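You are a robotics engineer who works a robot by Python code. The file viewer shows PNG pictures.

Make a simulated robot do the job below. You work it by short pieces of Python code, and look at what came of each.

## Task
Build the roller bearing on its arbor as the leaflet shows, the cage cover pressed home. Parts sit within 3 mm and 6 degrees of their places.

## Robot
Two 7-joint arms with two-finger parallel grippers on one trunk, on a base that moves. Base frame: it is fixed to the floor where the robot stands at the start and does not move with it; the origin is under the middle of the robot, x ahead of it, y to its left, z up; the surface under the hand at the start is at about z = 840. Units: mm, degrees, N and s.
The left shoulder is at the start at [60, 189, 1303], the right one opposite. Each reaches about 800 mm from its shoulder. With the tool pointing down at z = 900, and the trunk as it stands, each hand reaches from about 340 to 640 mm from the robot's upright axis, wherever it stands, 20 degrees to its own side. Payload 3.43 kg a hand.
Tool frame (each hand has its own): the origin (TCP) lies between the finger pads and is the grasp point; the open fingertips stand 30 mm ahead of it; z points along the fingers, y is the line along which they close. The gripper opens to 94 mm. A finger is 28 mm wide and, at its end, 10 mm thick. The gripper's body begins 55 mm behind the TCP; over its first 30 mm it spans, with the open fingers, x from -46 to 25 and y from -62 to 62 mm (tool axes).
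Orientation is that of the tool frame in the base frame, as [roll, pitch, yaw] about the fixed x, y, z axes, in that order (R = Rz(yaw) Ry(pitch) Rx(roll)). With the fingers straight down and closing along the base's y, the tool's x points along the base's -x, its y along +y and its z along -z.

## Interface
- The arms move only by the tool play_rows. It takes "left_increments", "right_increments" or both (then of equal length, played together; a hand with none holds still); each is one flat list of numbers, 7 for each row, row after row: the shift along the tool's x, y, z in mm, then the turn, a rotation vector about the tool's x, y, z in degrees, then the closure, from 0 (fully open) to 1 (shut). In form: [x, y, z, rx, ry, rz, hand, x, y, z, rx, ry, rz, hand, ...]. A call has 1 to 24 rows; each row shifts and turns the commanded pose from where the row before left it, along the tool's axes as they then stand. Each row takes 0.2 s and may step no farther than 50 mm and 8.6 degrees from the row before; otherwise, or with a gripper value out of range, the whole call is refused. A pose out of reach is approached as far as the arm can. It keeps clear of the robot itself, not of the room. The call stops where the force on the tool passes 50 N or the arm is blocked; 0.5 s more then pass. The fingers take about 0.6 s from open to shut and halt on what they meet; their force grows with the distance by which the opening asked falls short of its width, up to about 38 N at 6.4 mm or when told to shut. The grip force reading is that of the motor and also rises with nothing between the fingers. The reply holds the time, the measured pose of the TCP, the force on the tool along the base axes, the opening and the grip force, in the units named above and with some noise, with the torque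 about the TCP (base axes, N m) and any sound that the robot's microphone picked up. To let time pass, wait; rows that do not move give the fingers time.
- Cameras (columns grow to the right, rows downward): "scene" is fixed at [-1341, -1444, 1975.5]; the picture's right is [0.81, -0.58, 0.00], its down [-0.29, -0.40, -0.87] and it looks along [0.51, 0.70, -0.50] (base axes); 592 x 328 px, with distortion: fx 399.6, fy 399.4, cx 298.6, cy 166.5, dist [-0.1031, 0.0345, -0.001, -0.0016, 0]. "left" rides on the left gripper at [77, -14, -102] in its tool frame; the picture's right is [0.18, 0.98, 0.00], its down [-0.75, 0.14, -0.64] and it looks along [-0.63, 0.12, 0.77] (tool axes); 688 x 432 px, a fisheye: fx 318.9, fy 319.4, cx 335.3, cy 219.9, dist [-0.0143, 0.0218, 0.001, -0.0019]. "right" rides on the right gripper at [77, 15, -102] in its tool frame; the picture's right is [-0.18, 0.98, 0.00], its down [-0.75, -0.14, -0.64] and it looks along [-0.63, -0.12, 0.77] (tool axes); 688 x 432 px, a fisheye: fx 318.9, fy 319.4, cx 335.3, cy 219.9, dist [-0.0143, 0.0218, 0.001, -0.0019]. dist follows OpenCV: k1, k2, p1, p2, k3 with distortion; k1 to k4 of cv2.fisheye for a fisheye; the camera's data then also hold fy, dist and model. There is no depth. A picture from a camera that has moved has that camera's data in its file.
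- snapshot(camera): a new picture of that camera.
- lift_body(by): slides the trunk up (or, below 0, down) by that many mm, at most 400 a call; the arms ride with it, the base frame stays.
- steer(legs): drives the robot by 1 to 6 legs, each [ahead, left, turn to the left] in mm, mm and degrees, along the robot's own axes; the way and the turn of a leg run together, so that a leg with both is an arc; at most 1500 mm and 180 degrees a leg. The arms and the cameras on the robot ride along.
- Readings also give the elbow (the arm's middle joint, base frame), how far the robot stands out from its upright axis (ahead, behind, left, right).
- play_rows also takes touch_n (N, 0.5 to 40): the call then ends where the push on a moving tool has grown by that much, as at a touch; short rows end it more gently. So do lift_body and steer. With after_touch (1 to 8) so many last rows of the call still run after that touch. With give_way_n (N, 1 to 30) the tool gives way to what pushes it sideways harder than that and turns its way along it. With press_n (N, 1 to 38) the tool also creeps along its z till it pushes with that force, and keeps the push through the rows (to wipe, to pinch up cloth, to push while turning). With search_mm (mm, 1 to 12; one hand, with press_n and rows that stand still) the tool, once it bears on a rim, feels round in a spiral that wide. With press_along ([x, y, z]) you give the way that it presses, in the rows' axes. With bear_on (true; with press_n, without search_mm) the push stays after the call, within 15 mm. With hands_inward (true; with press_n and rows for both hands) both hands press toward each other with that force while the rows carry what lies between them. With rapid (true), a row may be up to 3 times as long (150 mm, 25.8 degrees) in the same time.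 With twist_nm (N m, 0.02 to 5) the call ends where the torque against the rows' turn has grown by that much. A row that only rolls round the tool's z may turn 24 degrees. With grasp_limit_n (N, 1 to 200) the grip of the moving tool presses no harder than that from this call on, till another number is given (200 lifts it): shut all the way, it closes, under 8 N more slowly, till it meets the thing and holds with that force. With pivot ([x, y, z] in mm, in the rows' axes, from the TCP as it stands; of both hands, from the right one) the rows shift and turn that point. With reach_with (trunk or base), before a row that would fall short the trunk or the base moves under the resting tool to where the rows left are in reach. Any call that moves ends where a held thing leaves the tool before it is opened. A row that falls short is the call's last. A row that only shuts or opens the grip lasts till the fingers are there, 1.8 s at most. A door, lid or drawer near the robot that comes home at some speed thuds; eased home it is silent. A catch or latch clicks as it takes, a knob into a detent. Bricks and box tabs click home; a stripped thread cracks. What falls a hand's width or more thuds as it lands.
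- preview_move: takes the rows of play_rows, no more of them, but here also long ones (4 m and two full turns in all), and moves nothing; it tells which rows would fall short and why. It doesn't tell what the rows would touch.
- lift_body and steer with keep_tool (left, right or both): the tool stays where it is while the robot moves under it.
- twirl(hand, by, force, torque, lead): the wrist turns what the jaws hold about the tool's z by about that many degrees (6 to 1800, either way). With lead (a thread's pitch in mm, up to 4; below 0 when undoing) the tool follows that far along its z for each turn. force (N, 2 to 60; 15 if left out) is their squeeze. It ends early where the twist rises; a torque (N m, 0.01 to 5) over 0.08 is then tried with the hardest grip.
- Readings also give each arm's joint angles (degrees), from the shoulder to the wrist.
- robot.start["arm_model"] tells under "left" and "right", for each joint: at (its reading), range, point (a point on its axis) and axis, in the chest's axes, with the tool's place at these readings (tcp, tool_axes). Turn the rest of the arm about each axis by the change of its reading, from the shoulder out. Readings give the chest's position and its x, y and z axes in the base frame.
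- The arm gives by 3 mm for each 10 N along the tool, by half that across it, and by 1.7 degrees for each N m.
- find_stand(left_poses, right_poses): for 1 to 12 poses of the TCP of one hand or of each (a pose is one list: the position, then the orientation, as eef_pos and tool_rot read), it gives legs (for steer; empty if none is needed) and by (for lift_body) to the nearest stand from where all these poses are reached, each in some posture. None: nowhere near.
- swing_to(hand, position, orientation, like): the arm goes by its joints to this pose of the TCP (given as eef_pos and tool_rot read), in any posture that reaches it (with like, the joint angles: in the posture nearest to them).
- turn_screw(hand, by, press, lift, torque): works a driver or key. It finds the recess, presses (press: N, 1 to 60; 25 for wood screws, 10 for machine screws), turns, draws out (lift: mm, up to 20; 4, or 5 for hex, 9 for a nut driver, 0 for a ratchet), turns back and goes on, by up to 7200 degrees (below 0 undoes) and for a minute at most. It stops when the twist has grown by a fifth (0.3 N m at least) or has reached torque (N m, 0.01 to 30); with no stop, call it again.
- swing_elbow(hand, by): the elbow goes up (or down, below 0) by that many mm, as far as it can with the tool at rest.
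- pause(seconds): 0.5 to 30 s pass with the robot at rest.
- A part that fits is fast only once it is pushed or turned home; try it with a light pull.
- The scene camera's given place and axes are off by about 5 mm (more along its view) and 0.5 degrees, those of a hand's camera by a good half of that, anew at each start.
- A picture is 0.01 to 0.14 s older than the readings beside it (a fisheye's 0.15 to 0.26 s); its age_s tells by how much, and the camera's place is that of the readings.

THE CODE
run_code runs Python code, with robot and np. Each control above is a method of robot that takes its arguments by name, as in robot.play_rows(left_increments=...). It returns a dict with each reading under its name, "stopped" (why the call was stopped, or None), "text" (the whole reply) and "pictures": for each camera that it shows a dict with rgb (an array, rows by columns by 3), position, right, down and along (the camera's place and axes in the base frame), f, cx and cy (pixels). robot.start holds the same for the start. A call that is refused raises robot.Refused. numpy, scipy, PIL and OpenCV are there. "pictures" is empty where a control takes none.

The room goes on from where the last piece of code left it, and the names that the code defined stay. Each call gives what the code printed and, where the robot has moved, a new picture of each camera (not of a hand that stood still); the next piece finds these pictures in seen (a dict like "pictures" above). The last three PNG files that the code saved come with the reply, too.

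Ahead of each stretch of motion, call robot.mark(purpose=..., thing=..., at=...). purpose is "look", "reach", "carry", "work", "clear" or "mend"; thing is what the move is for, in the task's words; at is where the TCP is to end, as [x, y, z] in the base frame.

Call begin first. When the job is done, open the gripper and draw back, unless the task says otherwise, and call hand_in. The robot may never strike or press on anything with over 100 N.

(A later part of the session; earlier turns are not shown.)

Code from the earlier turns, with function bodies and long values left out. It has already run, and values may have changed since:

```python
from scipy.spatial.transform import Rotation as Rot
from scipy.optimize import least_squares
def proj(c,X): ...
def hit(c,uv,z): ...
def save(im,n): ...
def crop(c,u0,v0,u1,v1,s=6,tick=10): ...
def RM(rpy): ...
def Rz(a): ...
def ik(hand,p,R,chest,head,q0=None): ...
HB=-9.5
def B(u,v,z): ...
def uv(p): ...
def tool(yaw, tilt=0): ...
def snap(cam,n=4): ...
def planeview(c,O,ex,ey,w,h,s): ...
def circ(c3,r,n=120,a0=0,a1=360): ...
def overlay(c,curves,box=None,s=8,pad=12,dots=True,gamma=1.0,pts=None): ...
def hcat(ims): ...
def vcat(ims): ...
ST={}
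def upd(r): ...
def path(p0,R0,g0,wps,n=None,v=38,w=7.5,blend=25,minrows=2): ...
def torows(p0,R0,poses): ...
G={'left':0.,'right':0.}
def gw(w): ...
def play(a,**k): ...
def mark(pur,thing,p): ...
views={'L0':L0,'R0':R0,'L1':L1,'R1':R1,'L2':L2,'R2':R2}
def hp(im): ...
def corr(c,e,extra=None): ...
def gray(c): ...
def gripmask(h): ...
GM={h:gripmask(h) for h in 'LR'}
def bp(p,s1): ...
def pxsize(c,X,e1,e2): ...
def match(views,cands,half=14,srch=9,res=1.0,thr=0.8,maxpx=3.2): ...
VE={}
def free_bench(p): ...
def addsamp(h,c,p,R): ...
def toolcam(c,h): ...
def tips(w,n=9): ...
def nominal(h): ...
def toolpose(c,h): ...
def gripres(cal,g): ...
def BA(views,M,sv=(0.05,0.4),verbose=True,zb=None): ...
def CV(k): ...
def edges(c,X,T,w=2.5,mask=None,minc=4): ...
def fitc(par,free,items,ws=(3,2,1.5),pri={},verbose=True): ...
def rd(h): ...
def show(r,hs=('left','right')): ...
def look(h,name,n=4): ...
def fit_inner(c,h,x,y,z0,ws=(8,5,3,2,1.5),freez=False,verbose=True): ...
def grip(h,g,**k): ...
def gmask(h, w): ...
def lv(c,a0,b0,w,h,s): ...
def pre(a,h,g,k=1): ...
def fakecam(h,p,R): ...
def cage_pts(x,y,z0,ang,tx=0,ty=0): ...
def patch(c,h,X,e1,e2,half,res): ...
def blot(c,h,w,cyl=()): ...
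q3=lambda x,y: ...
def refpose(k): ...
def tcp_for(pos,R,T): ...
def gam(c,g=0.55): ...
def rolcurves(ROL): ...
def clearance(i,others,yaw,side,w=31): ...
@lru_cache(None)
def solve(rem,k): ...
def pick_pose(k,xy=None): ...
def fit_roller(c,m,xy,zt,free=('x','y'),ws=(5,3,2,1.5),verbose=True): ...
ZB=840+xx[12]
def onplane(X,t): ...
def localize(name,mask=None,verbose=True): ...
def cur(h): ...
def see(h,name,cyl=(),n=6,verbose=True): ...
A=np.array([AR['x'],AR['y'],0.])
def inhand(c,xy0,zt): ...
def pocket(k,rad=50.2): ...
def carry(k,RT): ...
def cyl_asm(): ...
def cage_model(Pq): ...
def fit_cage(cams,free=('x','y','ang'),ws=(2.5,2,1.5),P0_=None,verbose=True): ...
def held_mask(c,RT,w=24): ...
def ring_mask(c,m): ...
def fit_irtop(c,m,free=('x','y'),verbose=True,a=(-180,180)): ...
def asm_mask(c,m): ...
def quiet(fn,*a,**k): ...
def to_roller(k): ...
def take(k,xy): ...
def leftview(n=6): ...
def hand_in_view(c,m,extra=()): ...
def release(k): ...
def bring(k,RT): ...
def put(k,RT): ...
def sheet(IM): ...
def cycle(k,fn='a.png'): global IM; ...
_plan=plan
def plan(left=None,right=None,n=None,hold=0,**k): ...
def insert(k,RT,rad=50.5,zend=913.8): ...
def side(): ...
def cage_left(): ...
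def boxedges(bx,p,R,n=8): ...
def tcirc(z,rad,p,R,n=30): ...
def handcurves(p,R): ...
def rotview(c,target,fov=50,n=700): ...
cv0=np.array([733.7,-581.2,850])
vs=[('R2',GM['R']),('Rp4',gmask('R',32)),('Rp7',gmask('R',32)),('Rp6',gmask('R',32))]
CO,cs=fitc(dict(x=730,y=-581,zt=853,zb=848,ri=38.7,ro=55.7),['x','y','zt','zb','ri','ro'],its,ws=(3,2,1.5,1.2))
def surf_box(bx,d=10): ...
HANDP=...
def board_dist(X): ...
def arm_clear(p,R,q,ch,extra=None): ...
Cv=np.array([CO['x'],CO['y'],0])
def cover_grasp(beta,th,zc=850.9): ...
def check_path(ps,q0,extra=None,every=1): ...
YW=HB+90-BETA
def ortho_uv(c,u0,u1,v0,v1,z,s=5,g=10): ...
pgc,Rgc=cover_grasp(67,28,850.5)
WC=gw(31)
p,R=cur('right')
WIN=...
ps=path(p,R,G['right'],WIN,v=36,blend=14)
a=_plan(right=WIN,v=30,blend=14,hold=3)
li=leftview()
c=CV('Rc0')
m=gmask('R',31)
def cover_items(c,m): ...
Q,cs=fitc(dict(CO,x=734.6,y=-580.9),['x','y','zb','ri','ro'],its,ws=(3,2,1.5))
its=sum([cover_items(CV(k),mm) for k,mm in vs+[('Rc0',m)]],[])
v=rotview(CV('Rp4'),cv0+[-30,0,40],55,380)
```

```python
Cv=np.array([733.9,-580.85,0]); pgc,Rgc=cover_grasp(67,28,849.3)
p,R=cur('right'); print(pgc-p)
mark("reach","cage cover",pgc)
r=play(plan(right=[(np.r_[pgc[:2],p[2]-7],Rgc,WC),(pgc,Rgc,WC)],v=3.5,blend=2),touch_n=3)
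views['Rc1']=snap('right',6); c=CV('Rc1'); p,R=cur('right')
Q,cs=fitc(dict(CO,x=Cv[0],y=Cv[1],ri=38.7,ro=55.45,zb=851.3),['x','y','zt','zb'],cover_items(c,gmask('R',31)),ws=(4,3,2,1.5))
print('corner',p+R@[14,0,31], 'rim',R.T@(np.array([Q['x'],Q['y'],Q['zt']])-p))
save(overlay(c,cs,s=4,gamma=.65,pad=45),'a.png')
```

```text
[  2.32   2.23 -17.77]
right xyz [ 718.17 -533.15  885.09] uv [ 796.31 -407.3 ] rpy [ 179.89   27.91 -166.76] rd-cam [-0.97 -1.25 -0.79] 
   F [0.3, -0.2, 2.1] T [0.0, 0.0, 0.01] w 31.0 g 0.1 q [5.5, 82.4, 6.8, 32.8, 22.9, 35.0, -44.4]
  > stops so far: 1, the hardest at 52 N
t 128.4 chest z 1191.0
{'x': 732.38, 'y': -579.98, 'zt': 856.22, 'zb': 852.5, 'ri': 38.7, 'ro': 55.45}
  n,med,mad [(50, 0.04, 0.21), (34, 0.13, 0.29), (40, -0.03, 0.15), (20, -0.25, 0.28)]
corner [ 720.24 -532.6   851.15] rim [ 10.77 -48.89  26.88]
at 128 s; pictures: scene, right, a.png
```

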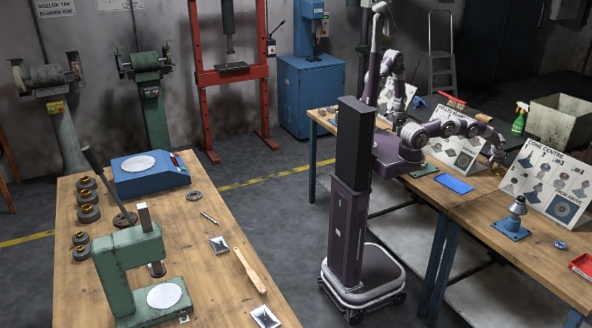

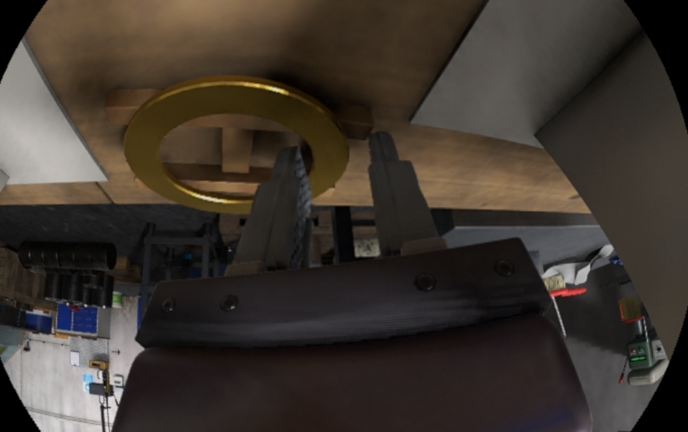

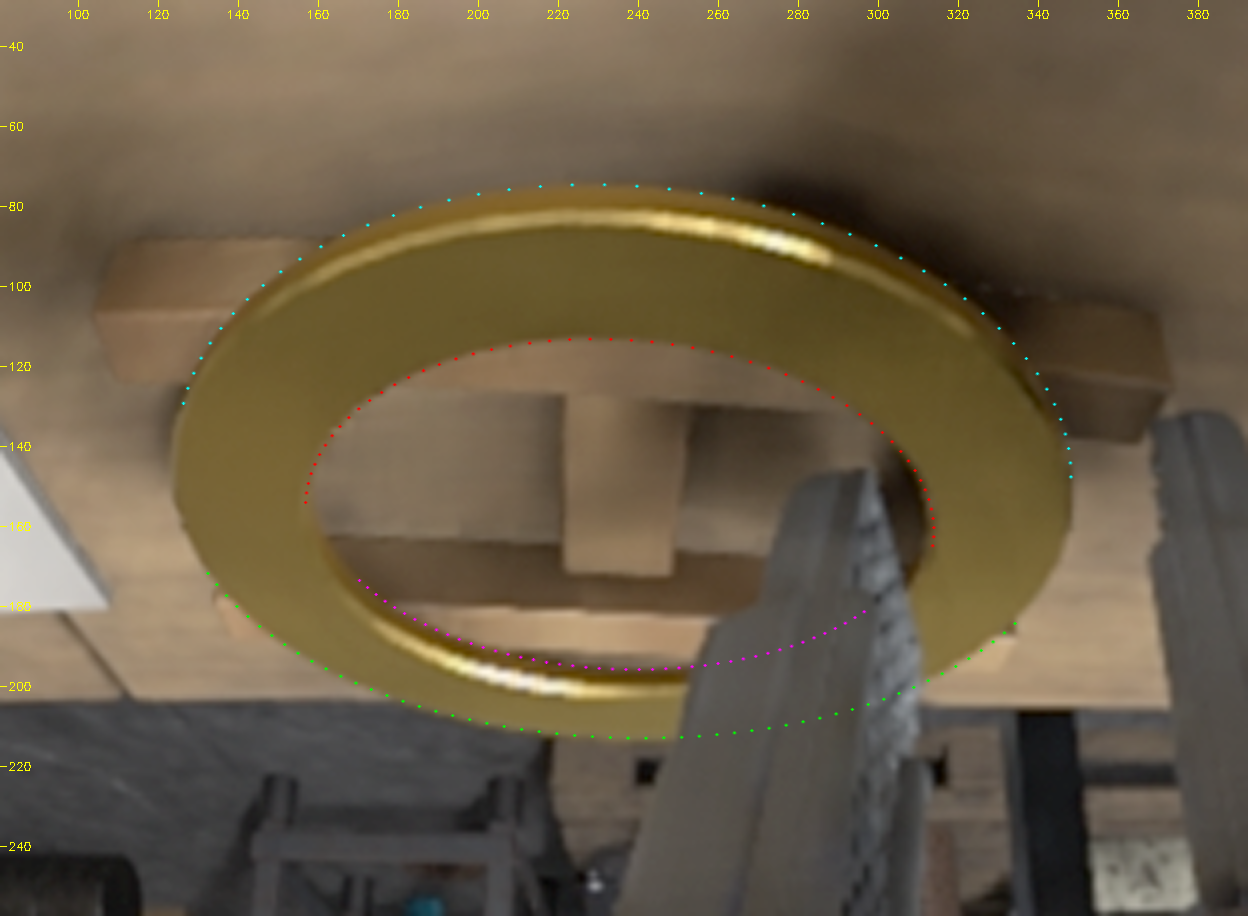

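```python
p,R=cur('right'); d=R.T@np.array([0,0,0.5])+[0,-1.7,0]
r=play({'right_increments':[float(d[0]),float(d[1]),float(d[2]),0,0,0,WC, 0,0,0,0,0,0,gw(12.3)]})
views['Rc2']=snap('right',6); c2=CV('Rc2'); p2,R2_=cur('right')
if 14<ST['right_width']<20:
    mark("carry","cage cover",A+[0,0,925])
    r=play(plan(right=[(p2+B(-4,-4,18),R2_,None)],n=3,hold=2))
    views['Rc3']=snap('right',6); c3=CV('Rc3')
    save(hcat([crop(gam(c2,.65),110,60,400,230,3,20),crop(gam(c3,.65),110,60,400,230,3,20)]),'a.png')
```

```text
right xyz [ 718.83 -534.48  884.43] uv [ 797.19 -408.51] rpy [ 179.95   27.88 -166.68] rd-cam [-0.53 -0.32  0.87] 
   F [-0.4, 1.7, 2.0] T [-0.01, 0.0, -0.03] w 17.0 g 22.3 q [5.7, 82.9, 6.4, 32.5, 22.8, 35.3, -44.3]
  > stops so far: 1, the hardest at 52 N
t 129.5 chest z 1190.9
right xyz [ 712.91 -539.04  902.3 ] uv [ 792.1  -413.99] rpy [ 179.71   27.79 -166.8 ] rd-cam [ 0.79 -0.76  0.6 ] 
   F [0.0, 0.1, -1.7] T [0.11, 0.02, 0.01] w 17.0 g 22.2 q [6.2, 77.1, 9.3, 36.7, 24.1, 34.3, -46.1]
  > stops so far: 1, the hardest at 52 N
t 130.6 chest z 1190.9
at 131 s; pictures: scene, right, a.png
```

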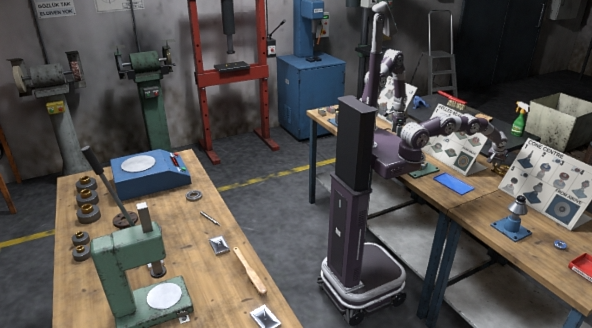

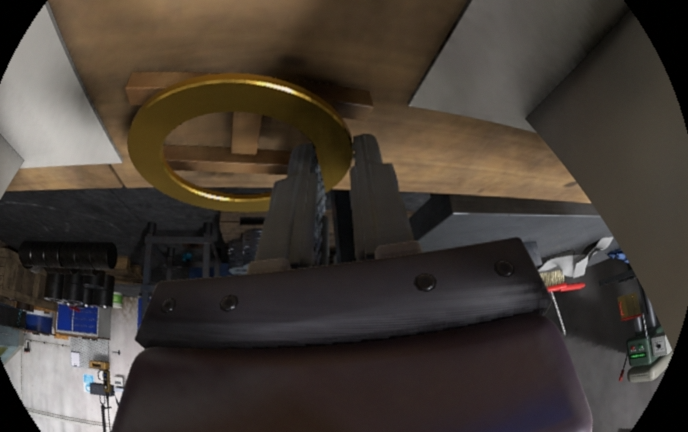

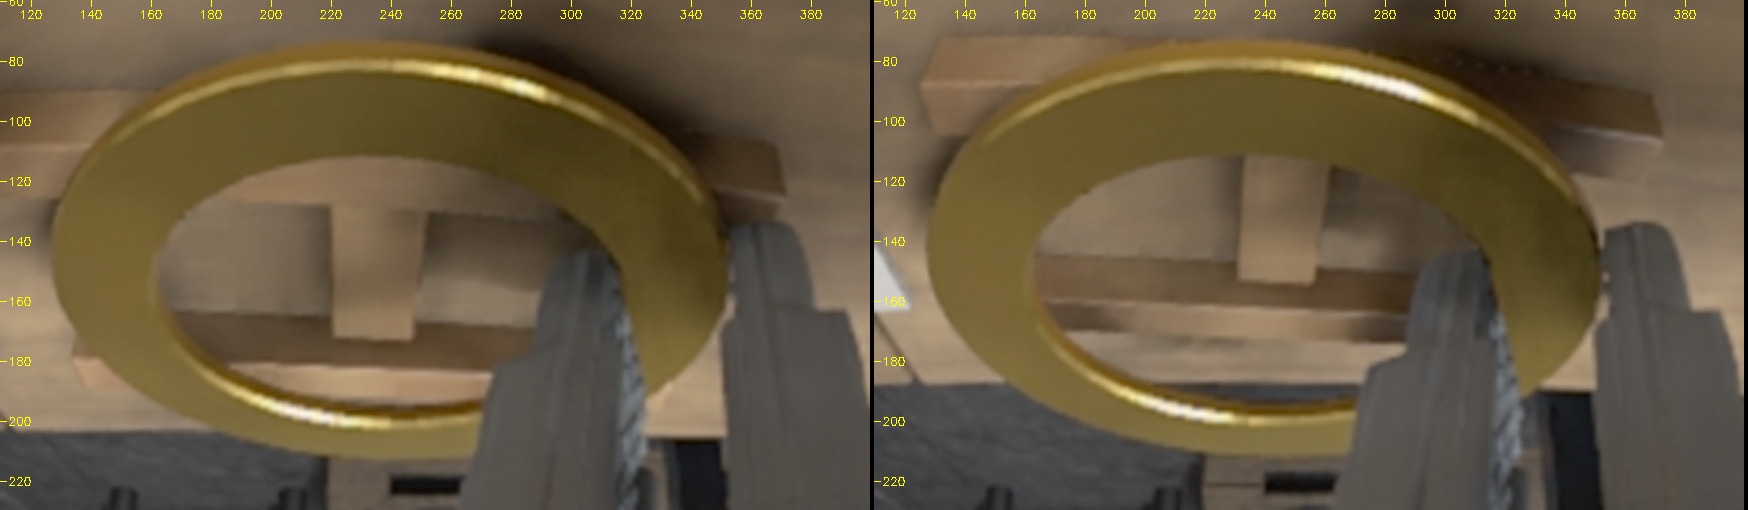

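```python
def fit_cover(cams,x0,free=('x','y','zt','tx','ty'),ws=(4,3,2,1.5),verbose=True):
    # zb is tied to zt by a first free fit
    Pq=dict(x=x0[0],y=x0[1],zt=x0[2],zb=x0[2]-3.7,ri=38.7,ro=55.45,tx=0,ty=0)
    its=sum([cover_items(c,m) for c,m in cams],[])
    return fitc(Pq,list(free)+['zb'],its,ws=ws,verbose=verbose,pri={'tx':3,'ty':3})
p,R=cur('right'); Q,cs=fit_cover([(c3,gmask('R',17))],p+R@[11.5,-47.2,26.5])
CT=R.T@(np.array([Q['x'],Q['y'],Q['zt']])-p); nn=np.array([-np.radians(Q['tx']),-np.radians(Q['ty']),1]); CN=R.T@(nn/np.linalg.norm(nn)); print(CT,CN)
covp=circ([0,0,0],56,36)@R+CT
Rp=tool(HB+115,28); pp=A+[0,0,906]-Rp@CT; print(uv(pp))
WOUT=[(B(765,-428,912),tool(HB+35,27),None),(B(738,-432,916),tool(HB+47,26),None),(B(690,-431,920),tool(HB+55,25),None),(B(635,-431,926),tool(HB+60,25),None),(B(560,-432,938),tool(HB+70,26),None),(B(480,-370,948),tool(HB+90,28),None),(pp+[0,0,8],Rp,None),(pp,Rp,None)]
ps=path(p,R,G['right'],WOUT,v=28,blend=12); print(len(ps)); check_path(ps,ST['right_joint angles'],covp)
a=_plan(right=WOUT,v=28,blend=12,hold=3 if len(ps)<=21 else 24-len(ps)); print(len(a['right_increments'])//7)
print(robot.preview_move(**a)['text'])
```

```text
{'x': 727.03, 'y': -584.01, 'zt': 872.43, 'zb': 868.62, 'ri': 38.7, 'ro': 55.45, 'tx': -0.08, 'ty': 0.66}
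  n,med,mad [(27, 0.07, 0.15), (33, 0.07, 0.21), (38, -0.01, 0.18), (26, -0.2, 0.27)]
[ 10.84 -47.14  27.81] [-0.46 -0.01 -0.89]
[ 372.14 -192.09  935.65]
23
0 [ 786. -417.  905.] [  7.  76.  10.  37.  26.  36. -51.] 0.0 [35. 45.]
1 [ 771. -425.  910.] [  9.  72.  14.  40.  30.  38. -62.] 0.0 [33. 35.]
2 [ 754. -430.  914.] [ 10.  69.  16.  41.  32.  40. -72.] 0.0 [33. 31.]
3 [ 737. -432.  916.] [ 12.  66.  19.  44.  33.  43. -81.] 0.0 [32. 31.]
4 [ 711. -431.  918.] [ 12.  59.  24.  49.  36.  42. -89.] 0.0 [30. 39.]
5 [ 683. -431.  921.] [ 13.  53.  29.  54.  37.  41. -97.] 0.0 [32. 33.]
6 [ 656. -431.  924.] [  14.   47.   34.   59.   40.   39. -103.] 0.0 [27. 31.]
7 [ 629. -431.  927.] [  15.   41.   38.   64.   42.   38. -110.] 0.0 [31. 38.]
8 [ 601. -431.  931.] [  16.   36.   42.   68.   44.   38. -117.] 0.0 [27. 50.]
9 [ 574. -432.  936.] [  18.   31.   45.   72.   45.   38. -123.] 0.0 [25. 67.]
10 [ 550. -424.  939.] [  18.   27.   48.   76.   45.   39. -129.] 0.0 [22. 91.]
11 [ 528. -407.  942.] [  17.   23.   50.   79.   46.   39. -134.] 0.0 [ 21. 119.]
12 [ 507. -391.  945.] [  15.   20.   52.   82.   46.   39. -138.] 0.0 [ 30. 148.]
13 [ 485. -374.  947.] [  13.   17.   54.   85.   46.   39. -142.] 0.0 [ 47. 178.]
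14 [ 469. -352.  948.] [  10.   14.   56.   88.   48.   39. -145.] 0.0 [ 62. 206.]
15 [ 455. -328.  947.] [   6.   12.   58.   90.   49.   37. -146.] 0.0 [ 74. 233.]
16 [ 441. -305.  946.] [   2.   10.   59.   91.   51.   36. -147.] 0.0 [ 87. 262.]
17 [ 426. -282.  946.] [  -3.    9.   61.   92.   53.   35. -148.] 0.0 [100. 282.]
18 [ 412. -258.  945.] [  -8.    7.   62.   93.   55.   35. -149.] 0.0 [112. 301.]
19 [ 398. -235.  945.] [ -13.    7.   63.   93.   57.   34. -149.] 0.0 [126. 320.]
20 [ 384. -211.  944.] [ -18.    6.   63.   94.   59.   33. -148.] 0.0 [139. 339.]
21 [ 373. -194.  942.] [ -22.    7.   64.   93.   60.   33. -148.] 0.0 [147. 353.]
22 [ 372. -192.  936.] [ -22.    7.   65.   92.   61.   33. -149.] 0.0 [146. 353.]
24
every row is in reach
at 131 s; pictures: scene
```

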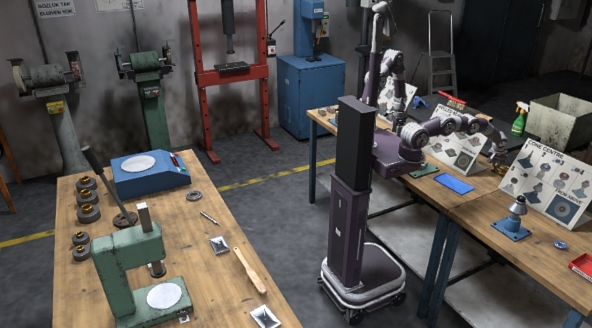

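```python
pp=A+[0,0,905]-Rp@CT
WOUT[4]=(B(548,-435,938),tool(HB+70,26),None); WOUT[5]=(B(465,-385,948),tool(HB+90,28),None); WOUT[6]=(pp+[0,0,9],Rp,None); WOUT[7]=(pp,Rp,None)
p,R=cur('right'); ps=path(p,R,G['right'],WOUT,v=31,blend=12); print(len(ps),min(board_dist(np.r_[HANDP,covp]@R_.T+p_).min() for p_,R_,g in ps))
mark("carry","cage cover",pp-[0,0,9])
r=play(_plan(right=WOUT,v=31,blend=12,hold=min(3,24-len(ps))))
c=see('right','Rc4',[(A,68,852,907)]); li=leftview()
p,R=cur('right'); print('cover pred',p+R@CT,R@CN)
Q,cs=fit_cover([(c,gmask('R',17))],p+R@CT)
cvs=[circ(A+[0,0,890.2],36.5,50),circ(A+[0,0,896.1],26.6,40)]
save(hcat([overlay(c,[x[::2] for x in cs]+cvs,box=[110,40,390,240],s=3,gamma=.7),overlay(li,[x[::2] for x in cs]+cvs,box=[10,90,170,260],s=5,gamma=.7)]),'a.png')
```

```text
22 26.53022008007575
right xyz [ 336.66 -249.37  929.46] uv [ 373.2  -190.38] rpy [-179.99   27.44  -74.68] rd-cam [-0.46  0.67  1.34] 
   F [0.0, 1.3, -1.3] T [0.02, 0.14, 0.02] w 17.0 g 22.6 q [-23.2, 7.8, 67.0, 89.2, 61.2, 31.7, -148.7]
  > stops so far: 1, the hardest at 52 N
t 136.3 chest z 1197.3
loc Rc4 17 [ 0.01 -0.04 -0.04 -0.05 -1.31  0.09] sd [0.56 0.54 0.56] med 0.47
cover pred [ 381.38 -235.15  899.91] [0.   0.01 1.  ]
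{'x': 381.33, 'y': -237.13, 'zt': 901.0, 'zb': 897.73, 'ri': 38.7, 'ro': 55.45, 'tx': -1.09, 'ty': 0.29}
  n,med,mad [(41, -0.0, 0.2), (5, -0.53, 0.65), (40, -0.04, 0.14), (24, 0.01, 0.09)]
at 136 s; pictures: scene, right, a.png
```

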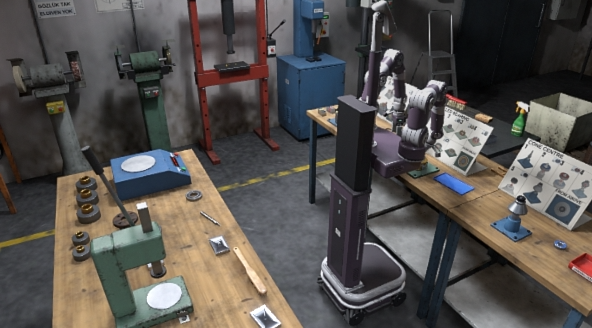

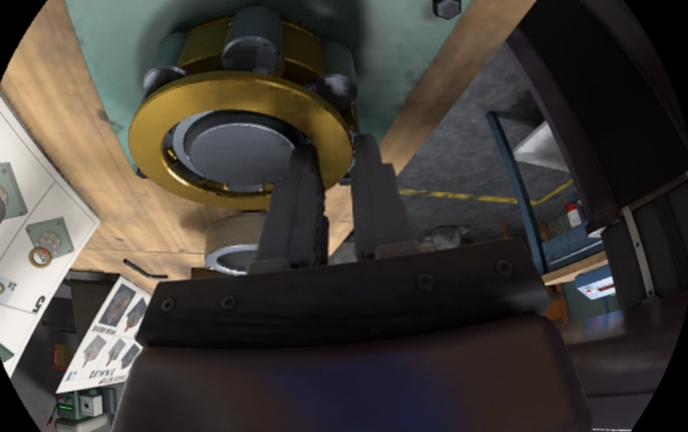

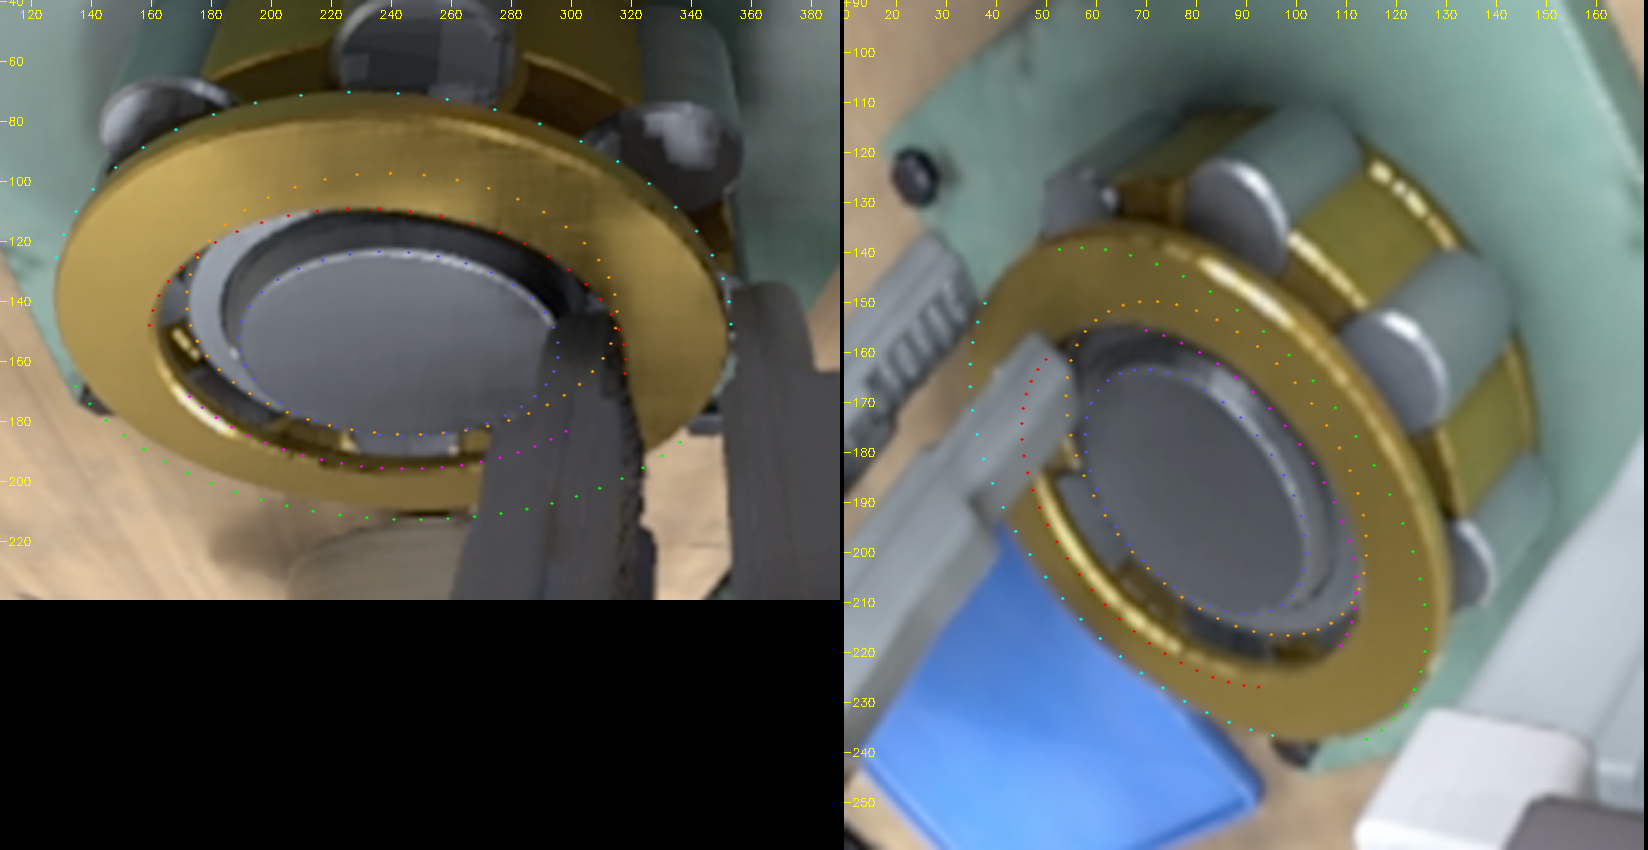

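```python
def gfit(cams,par,free,items,pri,ws=(3,2,1.5,1.2),verbose=True):
    """cams: name->(cam,mask); items: (cam,obj,r,dz,a0,a1); obj has x,y,z,(tx,ty); cams get offsets cam_dx.."""
    par=dict(par)
    for k in cams:
        for a in 'xyz': par.setdefault(k+'_d'+a,0.)
    p0=dict(par)
    def cam(P_,k): d=dict(cams[k][0]); d['position']=d['position']+[P_[k+'_dx'],P_[k+'_dy'],P_[k+'_dz']]; return d
    def pts(P_,it):
        k,o,rr,dz,a0,a1=it; rr=P_[rr] if isinstance(rr,str) else rr; dz=P_[dz] if isinstance(dz,str) else dz
        cp=cams[k][0]['position']; b=np.degrees(np.arctan2(cp[1]-p0[o+'y'],cp[0]-p0[o+'x'])); a=np.radians(b+np.arange(a0,a1,3.)); D=np.stack([np.cos(a),np.sin(a),0*a],1)
        X=rr*D+[0,0,dz]
        if o+'tx' in P_: X=Rot.from_rotvec(np.radians([P_[o+'ty'],-P_[o+'tx'],0])).apply(X)
        return X+[P_[o+'x'],P_[o+'y'],P_[o+'z']],np.stack([-D[:,1],D[:,0],0*a],1)
    for w in ws:
        E=[edges(cam(par,it[0]),*pts(par,it),w,cams[it[0]][1],3) for it in items]
        def f(x,split=False):
            P_=dict(par);P_.update(zip(free,x))
            r=[((proj(cam(P_,it[0]),pts(P_,it)[0])-e[0])*e[1]).sum(1)[e[2]] for it,e in zip(items,E)]
            if split: return r
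            r=np.concatenate(r)/0.4; return np.r_[np.sign(r)*np.sqrt(np.log1p(r*r))*0.6,[(P_[k]-p0[k])/s for k,s in pri.items()]]
        s=least_squares(f,[par[k] for k in free]); par.update(zip(free,s.x))
    sd=np.sqrt(np.diag(np.linalg.pinv(s.jac.T@s.jac)))
    if verbose:
        print({k:(round(float(par[k]),2),round(float(e),2)) for k,e in zip(free,sd)}); print('  ',[(len(r),round(float(np.median(r)),2)) if len(r) else None for r in f(s.x,True)])
    return par,{k:(cam(par,k),[pts(par,it)[0] for it in items if it[0]==k]) for k in cams}
# reference radii from a clean top view
Pr,_=gfit({'a':(CV('Rj6'),gmask('R',32)),'b':(CV('Rj4'),gmask('R',32))},dict(ax=A[0],ay=A[1],az=896.1,ix=A[0],iy=A[1],iz=890.2,ra=26.6,ri=31.2,ro=36.5),['ix','iy','ra','ri','ro','a_dx','a_dy','b_dx','b_dy'],[(k,o,rr,0,-180,180) for k in 'ab' for o,rr in(('a','ra'),('i','ri'),('i','ro'))],{'a_dx':1,'a_dy':1,'b_dx':1,'b_dy':1})
def solve_cover(c,li,x0,ir):
    mr=gmask('R',ST['right_width']); ml=hand_in_view(li,GM['L'])
    par=dict(ax=A[0],ay=A[1],az=896.1,ix=ir[0],iy=ir[1],iz=890.2,cx=x0[0],cy=x0[1],cz=x0[2],ctx=0,cty=0,cri=38.7,cro=55.45,cdz=-3.7)
    its=[]
    for k in('r','l'):
        its+=[(k,'c','cri',0,-70,70),(k,'c','cro',0,105,255),(k,'c','cro','cdz',-65,65),(k,'c','cri','cdz',125,235),(k,'a',26.6,0,100,260)]
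    its+=[('r','a',26.6,0,-60,60),('r','i',36.5,0,70,135),('r','i',31.2,0,40,100),('r','i',36.5,0,-135,-70),('l','i',36.5,0,85,130),('l','i',36.5,0,-130,-85)]
    pri={'r_dx':1,'r_dy':1,'r_dz':1,'l_dx':.6,'l_dy':.6,'l_dz':.3,'ix':.3,'iy':.3,'ctx':2,'cty':2,'cri':.2,'cro':.2,'cdz':.4}
    return gfit({'r':(c,mr),'l':(li,ml)},par,['cx','cy','cz']+list(pri),its,pri,ws=(4,3,2,1.5,1.2))
Pc,ov=solve_cover(c,li,[380.8,-235,900],[Pr['ix'],Pr['iy']])
save(hcat([overlay(ov['r'][0],ov['r'][1],box=[115,55,370,225],s=4,gamma=.7),overlay(*ov['l'],box=[25,120,145,250],s=6,gamma=.7)]),'a.png')
```

```text
{'ix': (379.56, 0.05), 'iy': (-234.97, 0.05), 'ra': (26.29, 0.03), 'ri': (31.3, 0.03), 'ro': (36.54, 0.03), 'a_dx': (0.17, 0.04), 'a_dy': (-0.43, 0.05), 'b_dx': (-0.04, 0.05), 'b_dy': (-0.43, 0.04)}
   [(90, 0.17), (74, -0.09), (69, -0.03), (79, -0.16), (84, 0.05), (57, 0.08)]
{'cx': (381.87, 0.15), 'cy': (-235.09, 0.18), 'cz': (899.55, 0.19), 'r_dx': (0.44, 0.13), 'r_dy': (1.82, 0.26), 'r_dz': (-1.3, 0.22), 'l_dx': (-0.33, 0.19), 'l_dy': (0.06, 0.41), 'l_dz': (-0.07, 0.24), 'ix': (379.3, 0.13), 'iy': (-234.18, 0.18), 'ctx': (-1.1, 0.19), 'cty': (0.31, 0.13), 'cri': (38.81, 0.13), 'cro': (55.49, 0.13), 'cdz': (-3.33, 0.21)}
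   [(38, -0.04), (6, -0.5), (39, 0.03), (20, 0.01), (28, 0.21), (24, 0.11), (23, -0.09), (30, 0.02), (8, 0.78), (25, 0.22), (38, 0.14), (22, 0.06), (20, -0.14), None, (4, 0.09), (15, 0.17)]
at 136 s; pictures: a.png
```

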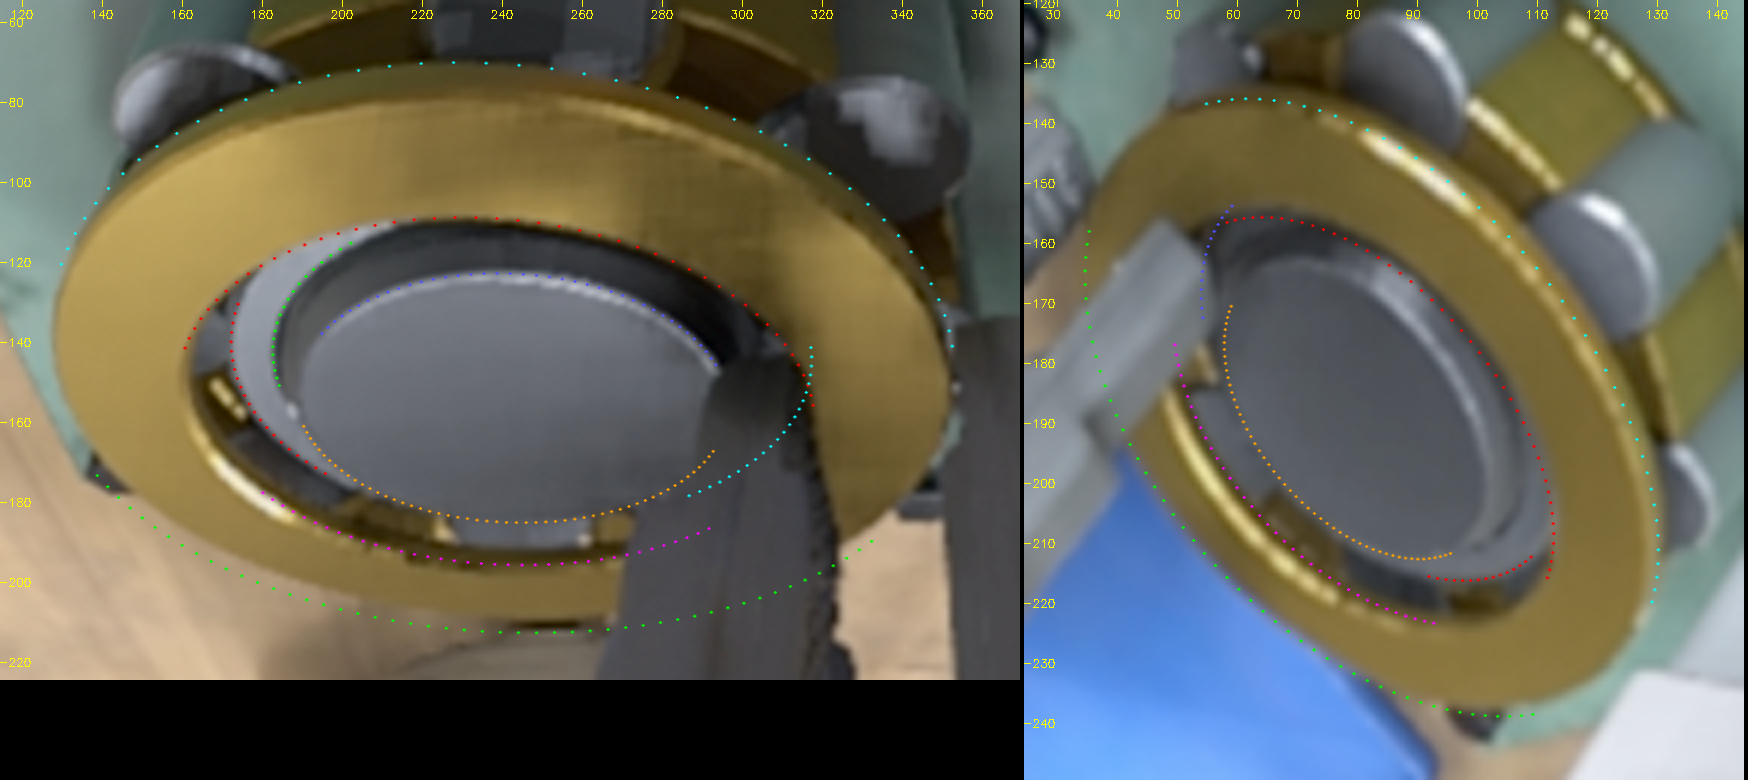

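```python
save(hcat([crop(gam(c3,.6),150,165,310,225,5,10),crop(gam(c,.6),150,165,310,225,5,10)]),'b.png')
def solve_cover(c,li,x0,ir,dr=(0,0,0),tl=(0,0),ws=(2,1.5,1.2)):
    mr=gmask('R',ST['right_width']); ml=hand_in_view(li,GM['L'])
    par=dict(ax=A[0],ay=A[1],az=896.1,ix=ir[0],iy=ir[1],iz=890.2,cx=x0[0],cy=x0[1],cz=x0[2],ctx=tl[0],cty=tl[1],cri=38.75,cro=55.5,cdz=-3.7,r_dx=dr[0],r_dy=dr[1],r_dz=dr[2])
    its=[]
    for k in('r','l'):
        its+=[(k,'c','cri',0,-70,70),(k,'c','cro',0,85,275),(k,'c','cro','cdz',-65,65),(k,'c','cri','cdz',125,235),(k,'a',26.4,0,100,260)]
    its+=[('r','i',36.5,0,70,135),('r','i',31.3,0,40,100),('l','i',36.5,0,85,130),('l','i',36.5,0,-130,-85)]
    pri={'r_dx':1,'r_dy':1.5,'r_dz':1,'l_dx':.6,'l_dy':.6,'l_dz':.3,'ix':.3,'iy':.3,'ctx':2,'cty':2,'cri':.2,'cro':.2,'cdz':.3}
    return gfit({'r':(c,mr),'l':(li,ml)},par,['cx','cy','cz']+list(pri),its,pri,ws=ws)
p,R=cur('right'); print(p+R@CT)
Pc,ov=solve_cover(c,li,[381.9,-235.0,898.6],[379.5,-234.8],dr=(0.4,1.0,-0.8),tl=(-0.3,-0.8),ws=(2.5,2,1.5,1.2))
save(hcat([overlay(ov['r'][0],ov['r'][1],box=[115,55,370,225],s=4,gamma=.7),overlay(*ov['l'],box=[25,120,145,250],s=6,gamma=.7)]),'a.png')
```

```text
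[ 381.38 -235.15  899.91]
{'cx': (381.39, 0.18), 'cy': (-235.49, 0.22), 'cz': (898.13, 0.16), 'r_dx': (-0.23, 0.2), 'r_dy': (-0.11, 0.4), 'r_dz': (-0.45, 0.25), 'l_dx': (-0.06, 0.19), 'l_dy': (0.04, 0.41), 'l_dz': (-0.15, 0.24), 'ix': (379.23, 0.15), 'iy': (-234.58, 0.21), 'ctx': (-1.5, 0.11), 'cty': (-0.95, 0.1), 'cri': (38.84, 0.11), 'cro': (55.6, 0.13), 'cdz': (-3.94, 0.15)}
   [(38, -0.02), (43, -0.05), (41, 0.04), (23, 0.11), (31, 0.01), (42, -0.01), (31, -0.02), (36, 0.04), (3, 0.29), (24, 0.04), (22, -0.07), (20, -0.02), (4, 0.52), (15, 0.26)]
at 136 s; pictures: b.png, a.png
```

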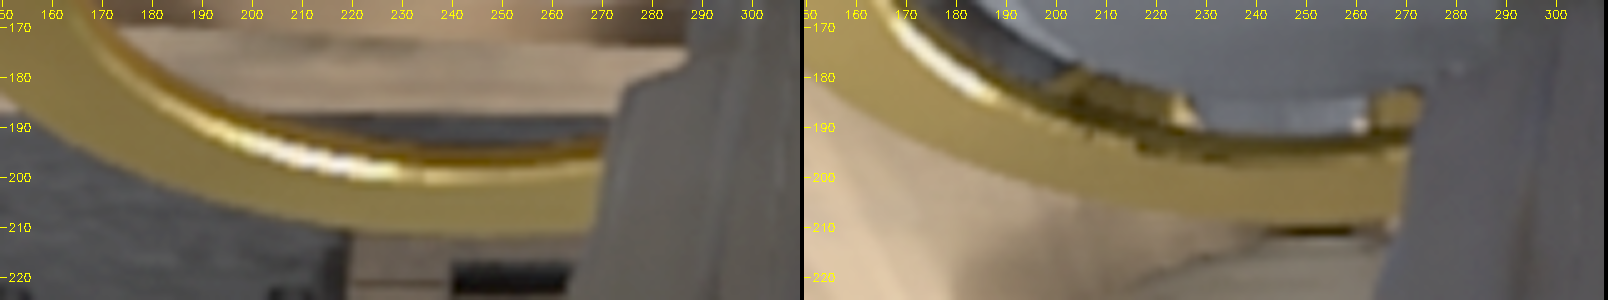

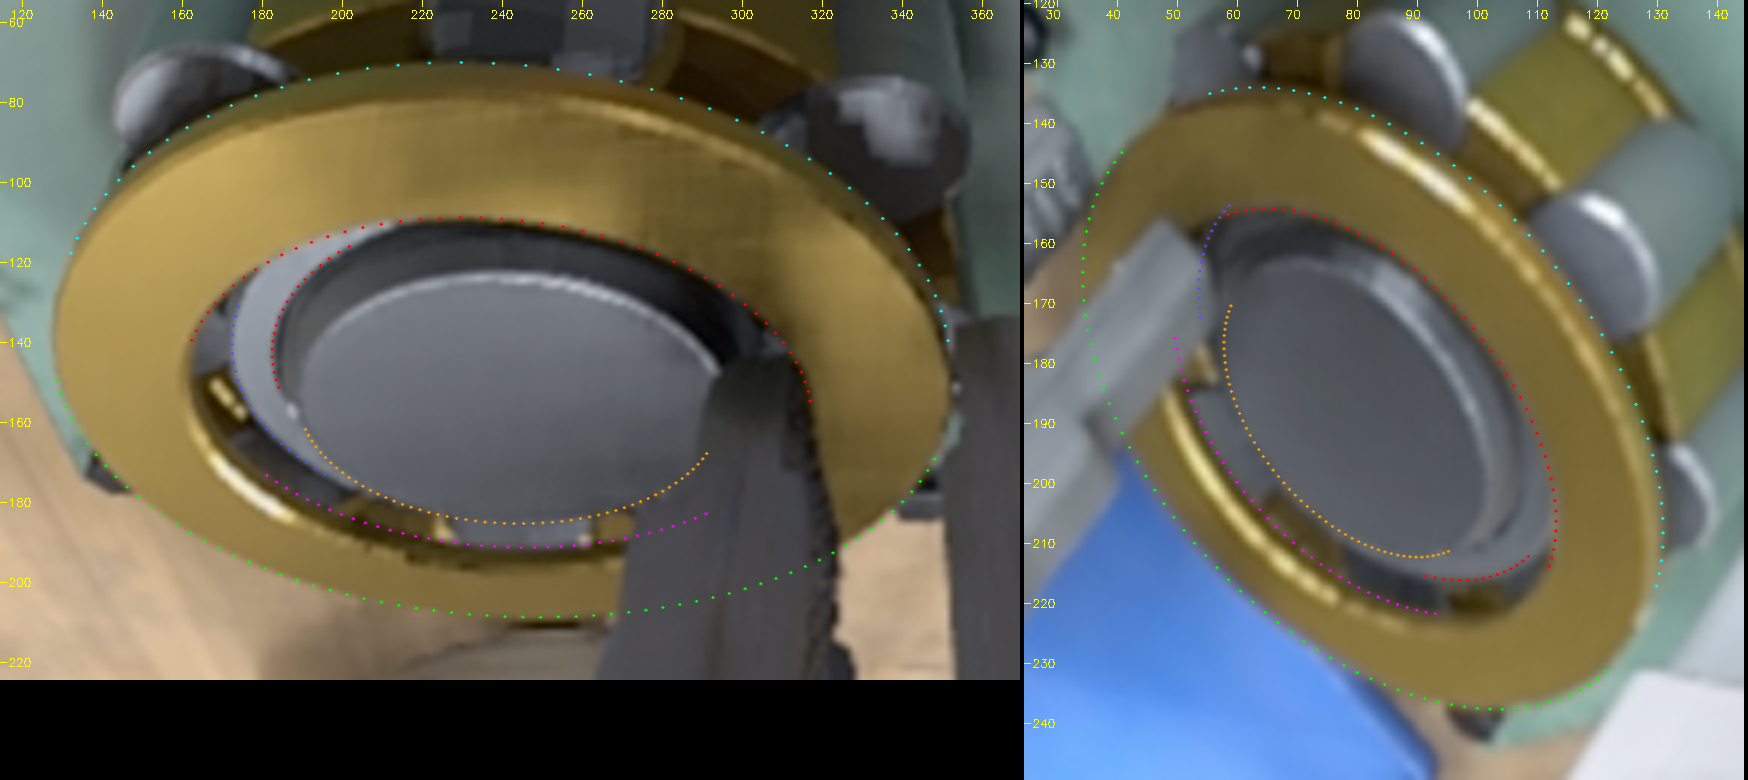

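```python
p,R=cur('right'); d=np.array([Pc['ix']-Pc['cx'],Pc['iy']-Pc['cy'],0]); print(d)
t=p+d+[0,0,-6.5]
mark("carry","cage cover",t)
r=play(plan(right=[(p+d+[0,0,-0.3],R,None),(t,R,None)],v=1.8,blend=0.5,hold=2),touch_n=3)
p1,R1_=cur('right'); views['Rc5']=snap('right',8); VE['Rc5']=np.zeros(6); c=CV('Rc5'); li=leftview(8)
mv=p1-toolpose(views['Rc4'],'R')[0]; print('moved',mv)
Pd,ov=solve_cover(c,li,np.array([Pc['cx'],Pc['cy'],Pc['cz']])+mv,[379.3,-234.7],dr=(-0.3,-1.3,-0.4),tl=(-1.5,-0.95),ws=(3,2.5,2,1.5,1.2))
save(hcat([overlay(ov['r'][0],ov['r'][1],box=[115,55,370,225],s=4,gamma=.7),overlay(*ov['l'],box=[25,120,145,250],s=6,gamma=.7)]),'a.png')
```

```text
[-2.17  0.9   0.  ]
STOPPED: stopped in row 6 (right hand): the force on the tool changed by as much as was asked; the commanded pose now lies on the row's line, as far along as the tool got
right xyz [ 334.24 -247.81  925.97] uv [ 370.55 -189.25] rpy [-179.87   27.38  -74.56] rd-cam [ 1.06 -0.09  0.83] 
   F [-1.0, 0.8, -1.0] T [-0.01, 0.16, 0.04] w 17.0 g 22.0 q [-23.4, 7.9, 67.8, 88.8, 61.9, 31.5, -149.3]
  > stops so far: 1, the hardest at 52 N
  > stopped in row 6 (right hand): the force on the tool changed by as much as was asked; the commanded pose now lies on the row's line, as far along as the tool got
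t 137.9 chest z 1197.3
moved [-2.42  1.55 -3.49]
{'cx': (379.14, 0.17), 'cy': (-234.29, 0.2), 'cz': (894.74, 0.15), 'r_dx': (0.06, 0.19), 'r_dy': (-1.8, 0.39), 'r_dz': (-0.17, 0.23), 'l_dx': (-0.0, 0.17), 'l_dy': (0.3, 0.4), 'l_dz': (-0.22, 0.23), 'ix': (379.15, 0.14), 'iy': (-234.53, 0.2), 'ctx': (-1.36, 0.11), 'cty': (-0.88, 0.11), 'cri': (38.86, 0.11), 'cro': (55.59, 0.13), 'cdz': (-3.75, 0.18)}
   [(39, -0.01), (43, 0.02), (38, 0.03), (5, 0.24), (34, -0.03), (46, 0.05), (32, 0.04), (34, 0.07), None, (30, 0.07), (22, -0.06), (20, -0.01), None, (15, 0.09)]
at 138 s; pictures: scene, right, a.png
```

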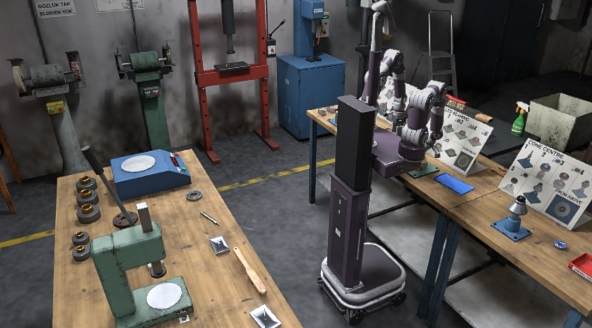

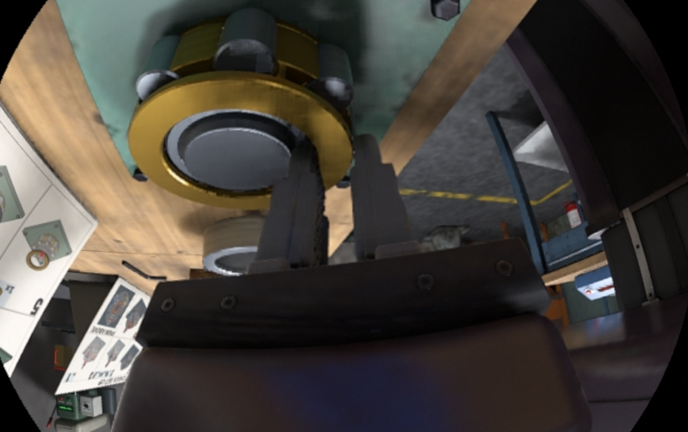

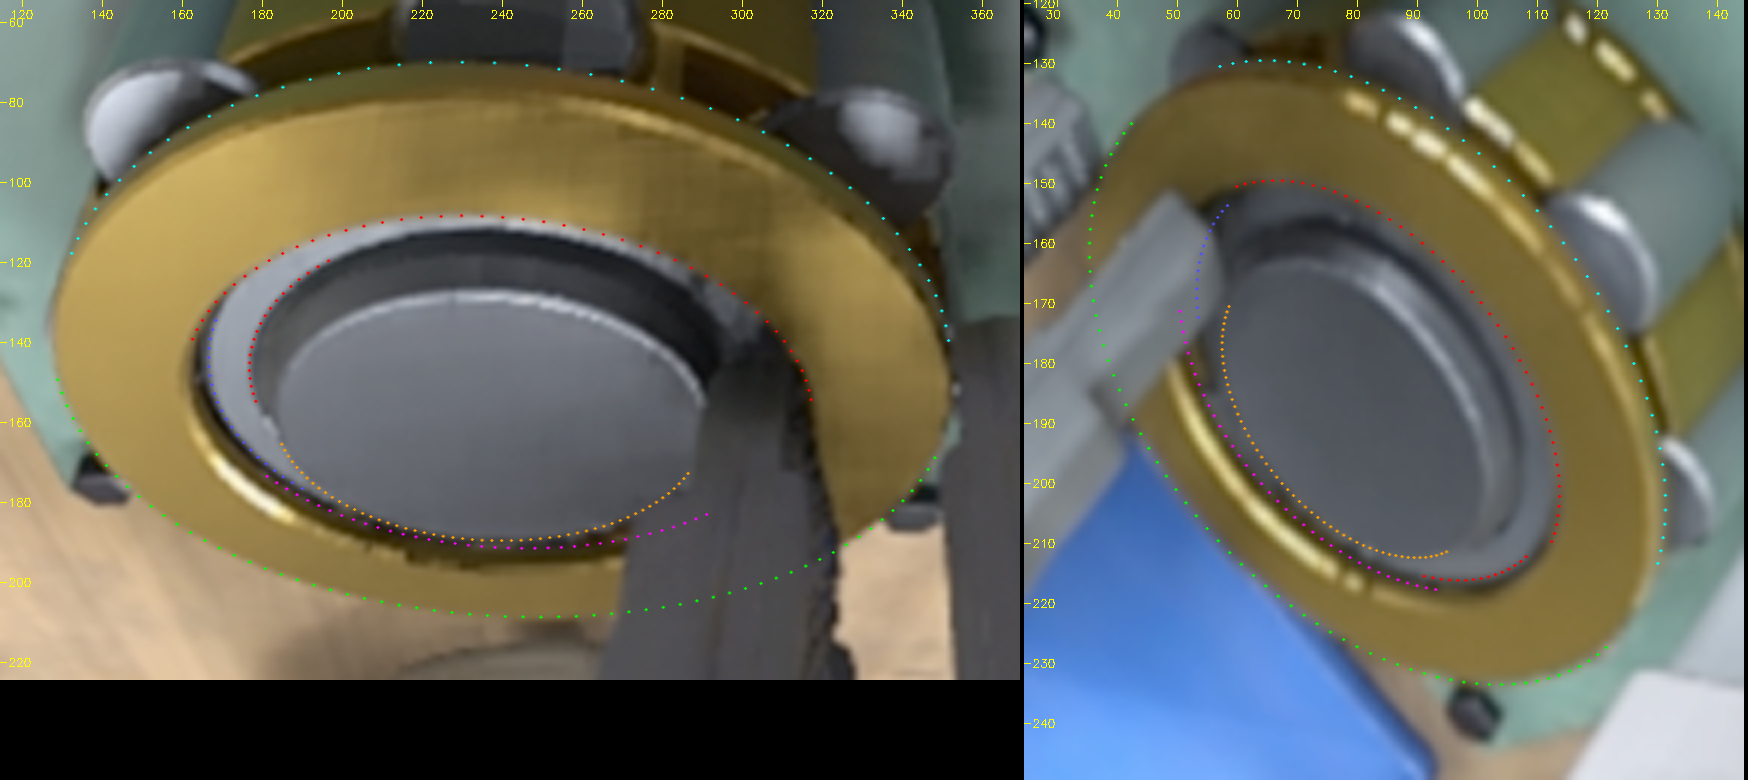

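```python
p,R=cur('right'); mark("clear","cage cover",p+[0,0,20])
r=play({'right_increments':[0,0,0,0,0,0,gw(20.8)]*3})
views['Rc6']=snap('right',8); c=CV('Rc6'); li=leftview(8)
save(hcat([crop(gam(c,.7),115,45,390,225,4),crop(gam(li,.7),25,110,155,250,5)]),'a.png')
```

```text
right xyz [ 334.9  -249.24  926.66] uv [ 371.44 -190.54] rpy [179.98  27.39 -74.63] rd-cam [-2.2   0.64  1.54] 
   F [-3.7, -0.2, 2.1] T [-0.01, 0.05, -0.02] w 20.7 g 0.1 q [-23.5, 7.9, 67.5, 88.9, 61.6, 31.6, -149.0]
  > stops so far: 1, the hardest at 52 N
t 138.8 chest z 1198.4
at 139 s; pictures: scene, right, a.png
```

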